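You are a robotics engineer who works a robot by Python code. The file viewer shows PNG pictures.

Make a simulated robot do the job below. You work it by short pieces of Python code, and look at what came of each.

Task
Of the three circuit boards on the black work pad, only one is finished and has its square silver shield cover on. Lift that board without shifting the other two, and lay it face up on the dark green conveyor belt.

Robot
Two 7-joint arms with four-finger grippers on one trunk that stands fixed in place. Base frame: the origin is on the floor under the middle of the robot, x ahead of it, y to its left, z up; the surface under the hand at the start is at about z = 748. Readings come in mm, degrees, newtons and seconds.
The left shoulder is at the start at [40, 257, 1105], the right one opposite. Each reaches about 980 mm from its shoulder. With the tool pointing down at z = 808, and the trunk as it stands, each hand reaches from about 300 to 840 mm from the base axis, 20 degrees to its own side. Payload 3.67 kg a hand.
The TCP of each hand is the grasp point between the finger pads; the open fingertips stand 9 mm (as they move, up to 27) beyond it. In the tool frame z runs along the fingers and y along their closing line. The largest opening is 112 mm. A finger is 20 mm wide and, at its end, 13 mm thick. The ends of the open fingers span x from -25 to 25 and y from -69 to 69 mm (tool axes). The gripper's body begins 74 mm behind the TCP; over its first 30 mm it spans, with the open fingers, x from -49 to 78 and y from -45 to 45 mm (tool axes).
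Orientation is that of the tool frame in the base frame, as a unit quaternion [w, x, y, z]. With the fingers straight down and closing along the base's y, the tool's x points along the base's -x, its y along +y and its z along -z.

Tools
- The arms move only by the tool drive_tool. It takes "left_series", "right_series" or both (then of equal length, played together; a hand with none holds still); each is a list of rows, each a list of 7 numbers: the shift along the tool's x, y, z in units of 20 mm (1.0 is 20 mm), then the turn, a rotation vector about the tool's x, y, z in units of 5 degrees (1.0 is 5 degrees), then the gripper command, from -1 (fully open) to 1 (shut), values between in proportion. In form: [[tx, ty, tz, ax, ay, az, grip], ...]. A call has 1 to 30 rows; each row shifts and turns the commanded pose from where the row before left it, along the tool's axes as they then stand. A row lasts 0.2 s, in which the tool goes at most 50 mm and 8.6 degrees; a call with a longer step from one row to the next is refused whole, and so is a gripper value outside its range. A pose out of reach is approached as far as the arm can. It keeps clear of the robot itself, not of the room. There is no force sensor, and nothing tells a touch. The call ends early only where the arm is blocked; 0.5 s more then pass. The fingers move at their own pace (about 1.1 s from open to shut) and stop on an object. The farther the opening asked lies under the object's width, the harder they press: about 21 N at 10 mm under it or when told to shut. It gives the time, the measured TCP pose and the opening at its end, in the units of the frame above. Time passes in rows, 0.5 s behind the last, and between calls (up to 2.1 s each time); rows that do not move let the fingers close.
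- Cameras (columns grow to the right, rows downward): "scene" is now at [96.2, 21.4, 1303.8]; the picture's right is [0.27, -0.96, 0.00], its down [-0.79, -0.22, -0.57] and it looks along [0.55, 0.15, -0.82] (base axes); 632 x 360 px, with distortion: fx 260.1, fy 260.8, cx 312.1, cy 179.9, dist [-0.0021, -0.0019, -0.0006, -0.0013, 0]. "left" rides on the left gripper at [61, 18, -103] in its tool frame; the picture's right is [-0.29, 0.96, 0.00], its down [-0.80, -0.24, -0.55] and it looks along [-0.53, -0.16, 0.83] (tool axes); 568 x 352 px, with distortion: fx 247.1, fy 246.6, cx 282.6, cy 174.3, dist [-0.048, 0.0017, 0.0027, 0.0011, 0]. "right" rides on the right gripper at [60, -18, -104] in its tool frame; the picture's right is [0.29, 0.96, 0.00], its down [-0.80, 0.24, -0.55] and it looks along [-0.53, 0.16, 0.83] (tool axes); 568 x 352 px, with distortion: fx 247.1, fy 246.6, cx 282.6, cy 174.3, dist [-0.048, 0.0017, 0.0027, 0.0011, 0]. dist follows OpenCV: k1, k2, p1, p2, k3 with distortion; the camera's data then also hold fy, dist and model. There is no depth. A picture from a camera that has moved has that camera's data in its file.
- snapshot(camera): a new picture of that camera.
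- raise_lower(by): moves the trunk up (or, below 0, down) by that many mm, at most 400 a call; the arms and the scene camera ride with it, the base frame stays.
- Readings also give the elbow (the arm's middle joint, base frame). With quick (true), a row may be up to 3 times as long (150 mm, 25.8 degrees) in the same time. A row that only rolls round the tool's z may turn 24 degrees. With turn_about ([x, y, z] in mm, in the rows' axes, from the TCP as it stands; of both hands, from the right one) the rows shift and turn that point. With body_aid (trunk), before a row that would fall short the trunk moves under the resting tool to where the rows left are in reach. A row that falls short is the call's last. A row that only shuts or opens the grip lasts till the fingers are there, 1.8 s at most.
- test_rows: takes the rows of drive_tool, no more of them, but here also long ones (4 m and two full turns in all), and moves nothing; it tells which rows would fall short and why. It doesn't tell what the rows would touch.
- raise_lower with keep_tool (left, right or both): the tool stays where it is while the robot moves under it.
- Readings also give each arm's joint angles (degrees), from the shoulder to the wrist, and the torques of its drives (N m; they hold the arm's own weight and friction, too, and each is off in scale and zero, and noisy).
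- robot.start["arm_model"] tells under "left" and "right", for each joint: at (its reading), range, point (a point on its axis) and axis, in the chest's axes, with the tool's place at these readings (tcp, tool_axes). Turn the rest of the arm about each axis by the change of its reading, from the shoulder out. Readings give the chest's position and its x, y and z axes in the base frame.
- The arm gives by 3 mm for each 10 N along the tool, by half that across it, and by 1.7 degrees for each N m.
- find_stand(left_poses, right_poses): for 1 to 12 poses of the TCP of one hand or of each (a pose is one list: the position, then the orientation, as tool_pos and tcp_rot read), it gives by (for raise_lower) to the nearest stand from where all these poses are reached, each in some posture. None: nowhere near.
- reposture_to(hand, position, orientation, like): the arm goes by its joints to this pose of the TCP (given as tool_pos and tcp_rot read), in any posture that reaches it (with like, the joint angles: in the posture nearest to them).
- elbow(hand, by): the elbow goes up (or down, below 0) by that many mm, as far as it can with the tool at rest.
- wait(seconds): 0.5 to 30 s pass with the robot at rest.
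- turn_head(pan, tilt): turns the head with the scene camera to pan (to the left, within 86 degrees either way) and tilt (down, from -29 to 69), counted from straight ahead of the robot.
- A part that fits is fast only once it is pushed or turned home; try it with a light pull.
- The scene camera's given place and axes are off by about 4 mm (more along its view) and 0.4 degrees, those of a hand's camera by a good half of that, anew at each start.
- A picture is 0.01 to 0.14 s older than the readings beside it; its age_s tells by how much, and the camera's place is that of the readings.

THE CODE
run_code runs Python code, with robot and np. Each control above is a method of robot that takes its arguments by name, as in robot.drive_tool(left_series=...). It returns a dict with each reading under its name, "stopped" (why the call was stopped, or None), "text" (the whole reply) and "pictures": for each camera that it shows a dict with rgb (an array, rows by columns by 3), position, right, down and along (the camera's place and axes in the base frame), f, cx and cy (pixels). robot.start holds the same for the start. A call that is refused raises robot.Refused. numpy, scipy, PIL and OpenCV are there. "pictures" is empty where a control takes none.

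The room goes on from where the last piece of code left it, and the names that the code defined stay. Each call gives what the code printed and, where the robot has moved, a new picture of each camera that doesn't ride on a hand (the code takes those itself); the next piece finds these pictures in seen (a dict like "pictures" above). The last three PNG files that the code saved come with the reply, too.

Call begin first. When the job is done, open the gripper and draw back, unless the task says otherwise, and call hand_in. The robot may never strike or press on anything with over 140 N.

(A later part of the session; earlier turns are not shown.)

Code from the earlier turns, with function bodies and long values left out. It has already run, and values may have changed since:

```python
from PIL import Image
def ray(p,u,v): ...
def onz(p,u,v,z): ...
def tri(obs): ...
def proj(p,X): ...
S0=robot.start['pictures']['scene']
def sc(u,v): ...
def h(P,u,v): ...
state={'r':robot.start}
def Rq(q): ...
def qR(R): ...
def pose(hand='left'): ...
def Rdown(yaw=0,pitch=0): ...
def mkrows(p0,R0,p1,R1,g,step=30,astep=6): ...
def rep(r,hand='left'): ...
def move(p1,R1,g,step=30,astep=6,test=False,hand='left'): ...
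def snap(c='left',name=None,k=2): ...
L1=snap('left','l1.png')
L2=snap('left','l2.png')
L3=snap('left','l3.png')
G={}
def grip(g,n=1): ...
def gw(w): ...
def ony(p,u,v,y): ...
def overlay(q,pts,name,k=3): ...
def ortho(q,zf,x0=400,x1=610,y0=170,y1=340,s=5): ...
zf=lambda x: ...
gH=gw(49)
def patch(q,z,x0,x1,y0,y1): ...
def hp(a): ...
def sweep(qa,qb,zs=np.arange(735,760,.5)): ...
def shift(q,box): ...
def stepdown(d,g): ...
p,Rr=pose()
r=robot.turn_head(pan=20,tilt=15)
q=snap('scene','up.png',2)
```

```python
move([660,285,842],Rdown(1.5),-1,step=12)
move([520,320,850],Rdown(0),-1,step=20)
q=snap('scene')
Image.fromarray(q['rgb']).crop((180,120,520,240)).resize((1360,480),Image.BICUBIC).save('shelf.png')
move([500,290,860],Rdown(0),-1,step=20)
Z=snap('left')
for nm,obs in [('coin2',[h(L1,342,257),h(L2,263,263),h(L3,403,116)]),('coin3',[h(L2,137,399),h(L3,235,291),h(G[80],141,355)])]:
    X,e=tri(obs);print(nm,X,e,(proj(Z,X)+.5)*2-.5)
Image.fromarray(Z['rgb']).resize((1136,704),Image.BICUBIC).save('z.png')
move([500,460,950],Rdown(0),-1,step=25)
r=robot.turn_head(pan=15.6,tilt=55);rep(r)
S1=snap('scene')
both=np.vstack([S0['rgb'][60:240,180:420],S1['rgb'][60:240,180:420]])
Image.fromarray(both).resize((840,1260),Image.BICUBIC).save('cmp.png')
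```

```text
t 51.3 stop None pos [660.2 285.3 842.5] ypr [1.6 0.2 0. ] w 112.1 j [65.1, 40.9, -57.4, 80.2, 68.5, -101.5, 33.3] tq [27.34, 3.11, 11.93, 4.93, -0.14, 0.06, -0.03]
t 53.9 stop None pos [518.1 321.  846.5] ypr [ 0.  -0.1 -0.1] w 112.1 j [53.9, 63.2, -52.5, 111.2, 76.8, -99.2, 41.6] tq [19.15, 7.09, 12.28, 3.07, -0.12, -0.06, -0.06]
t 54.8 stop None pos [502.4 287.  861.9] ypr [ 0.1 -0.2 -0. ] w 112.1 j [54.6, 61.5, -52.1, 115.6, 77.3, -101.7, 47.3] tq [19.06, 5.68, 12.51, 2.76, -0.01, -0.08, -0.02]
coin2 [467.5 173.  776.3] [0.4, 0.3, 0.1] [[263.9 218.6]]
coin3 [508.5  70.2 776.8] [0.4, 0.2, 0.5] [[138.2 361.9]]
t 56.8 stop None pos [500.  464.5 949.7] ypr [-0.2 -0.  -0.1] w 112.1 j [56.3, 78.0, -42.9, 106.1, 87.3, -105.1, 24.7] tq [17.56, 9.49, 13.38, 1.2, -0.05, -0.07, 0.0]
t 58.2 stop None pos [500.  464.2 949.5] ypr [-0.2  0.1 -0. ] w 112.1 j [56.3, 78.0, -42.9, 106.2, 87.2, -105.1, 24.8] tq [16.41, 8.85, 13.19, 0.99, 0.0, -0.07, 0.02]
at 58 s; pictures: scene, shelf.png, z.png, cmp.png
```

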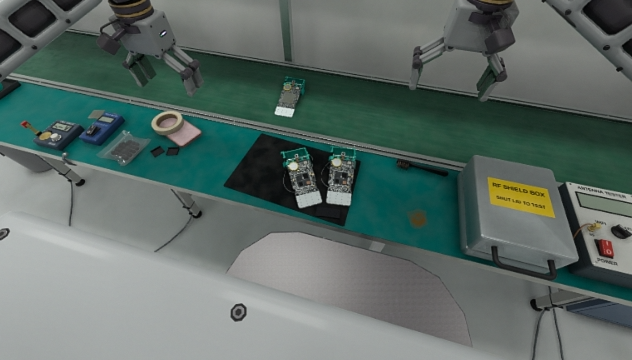

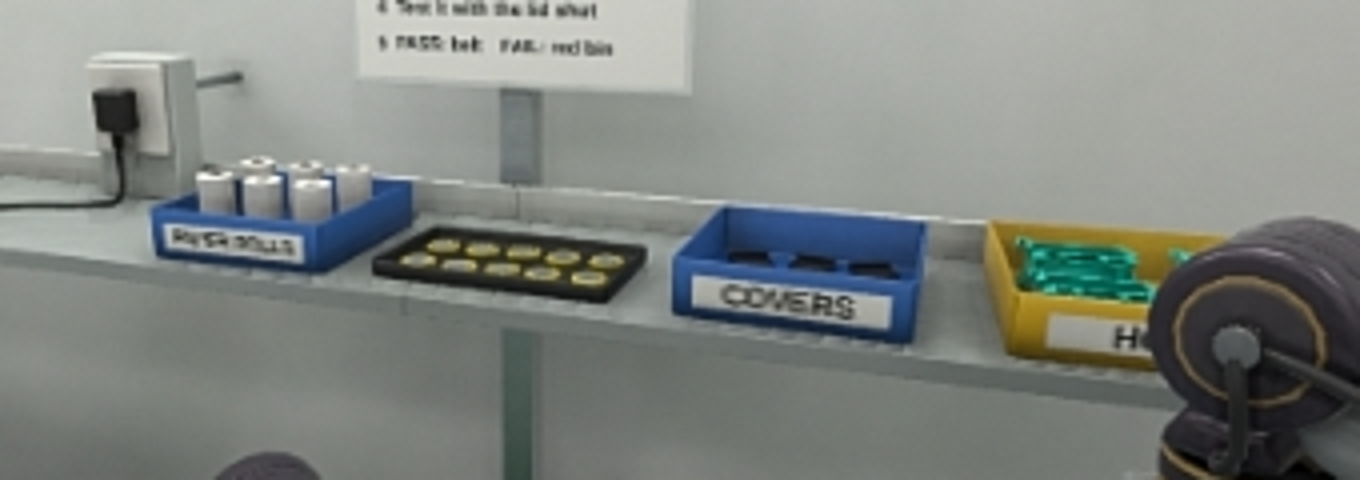

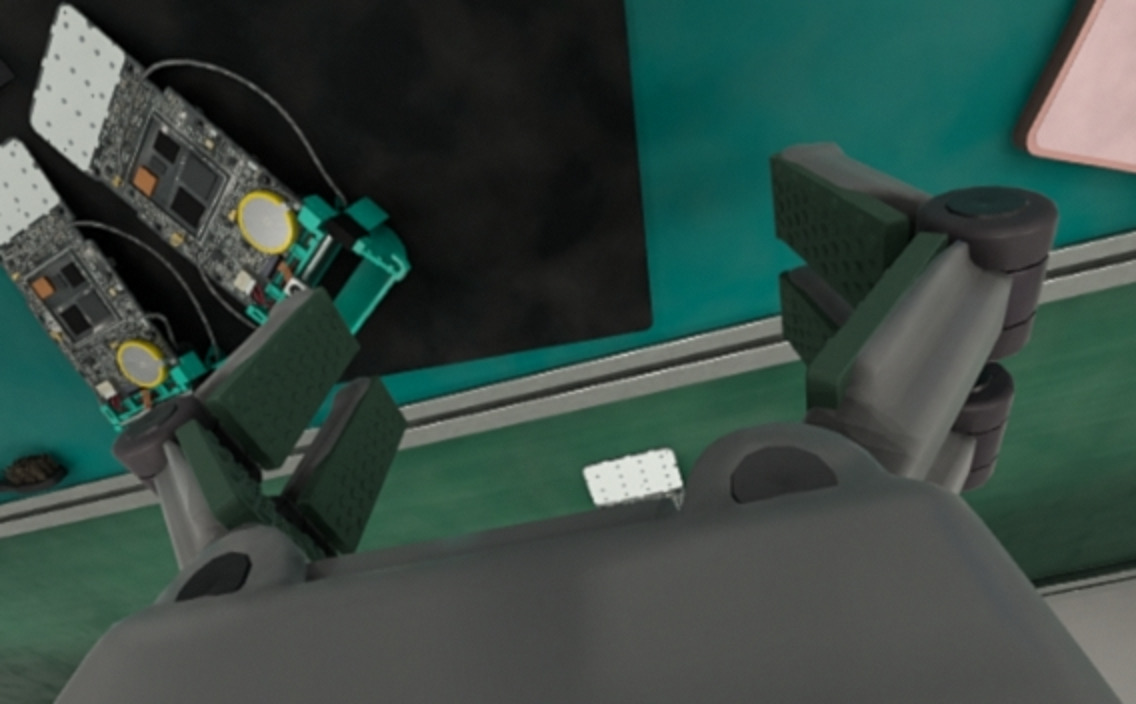

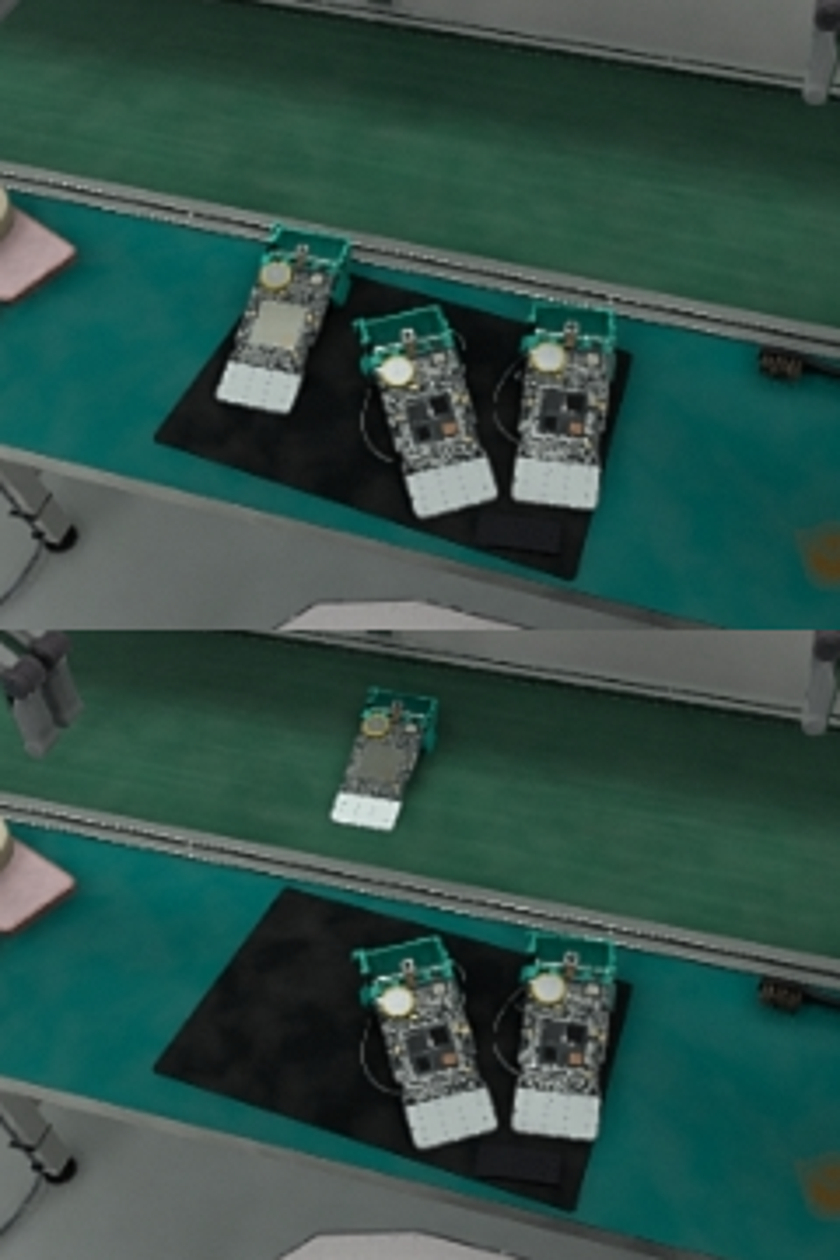

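Request:
hand_in()

```text
Handed in.
```

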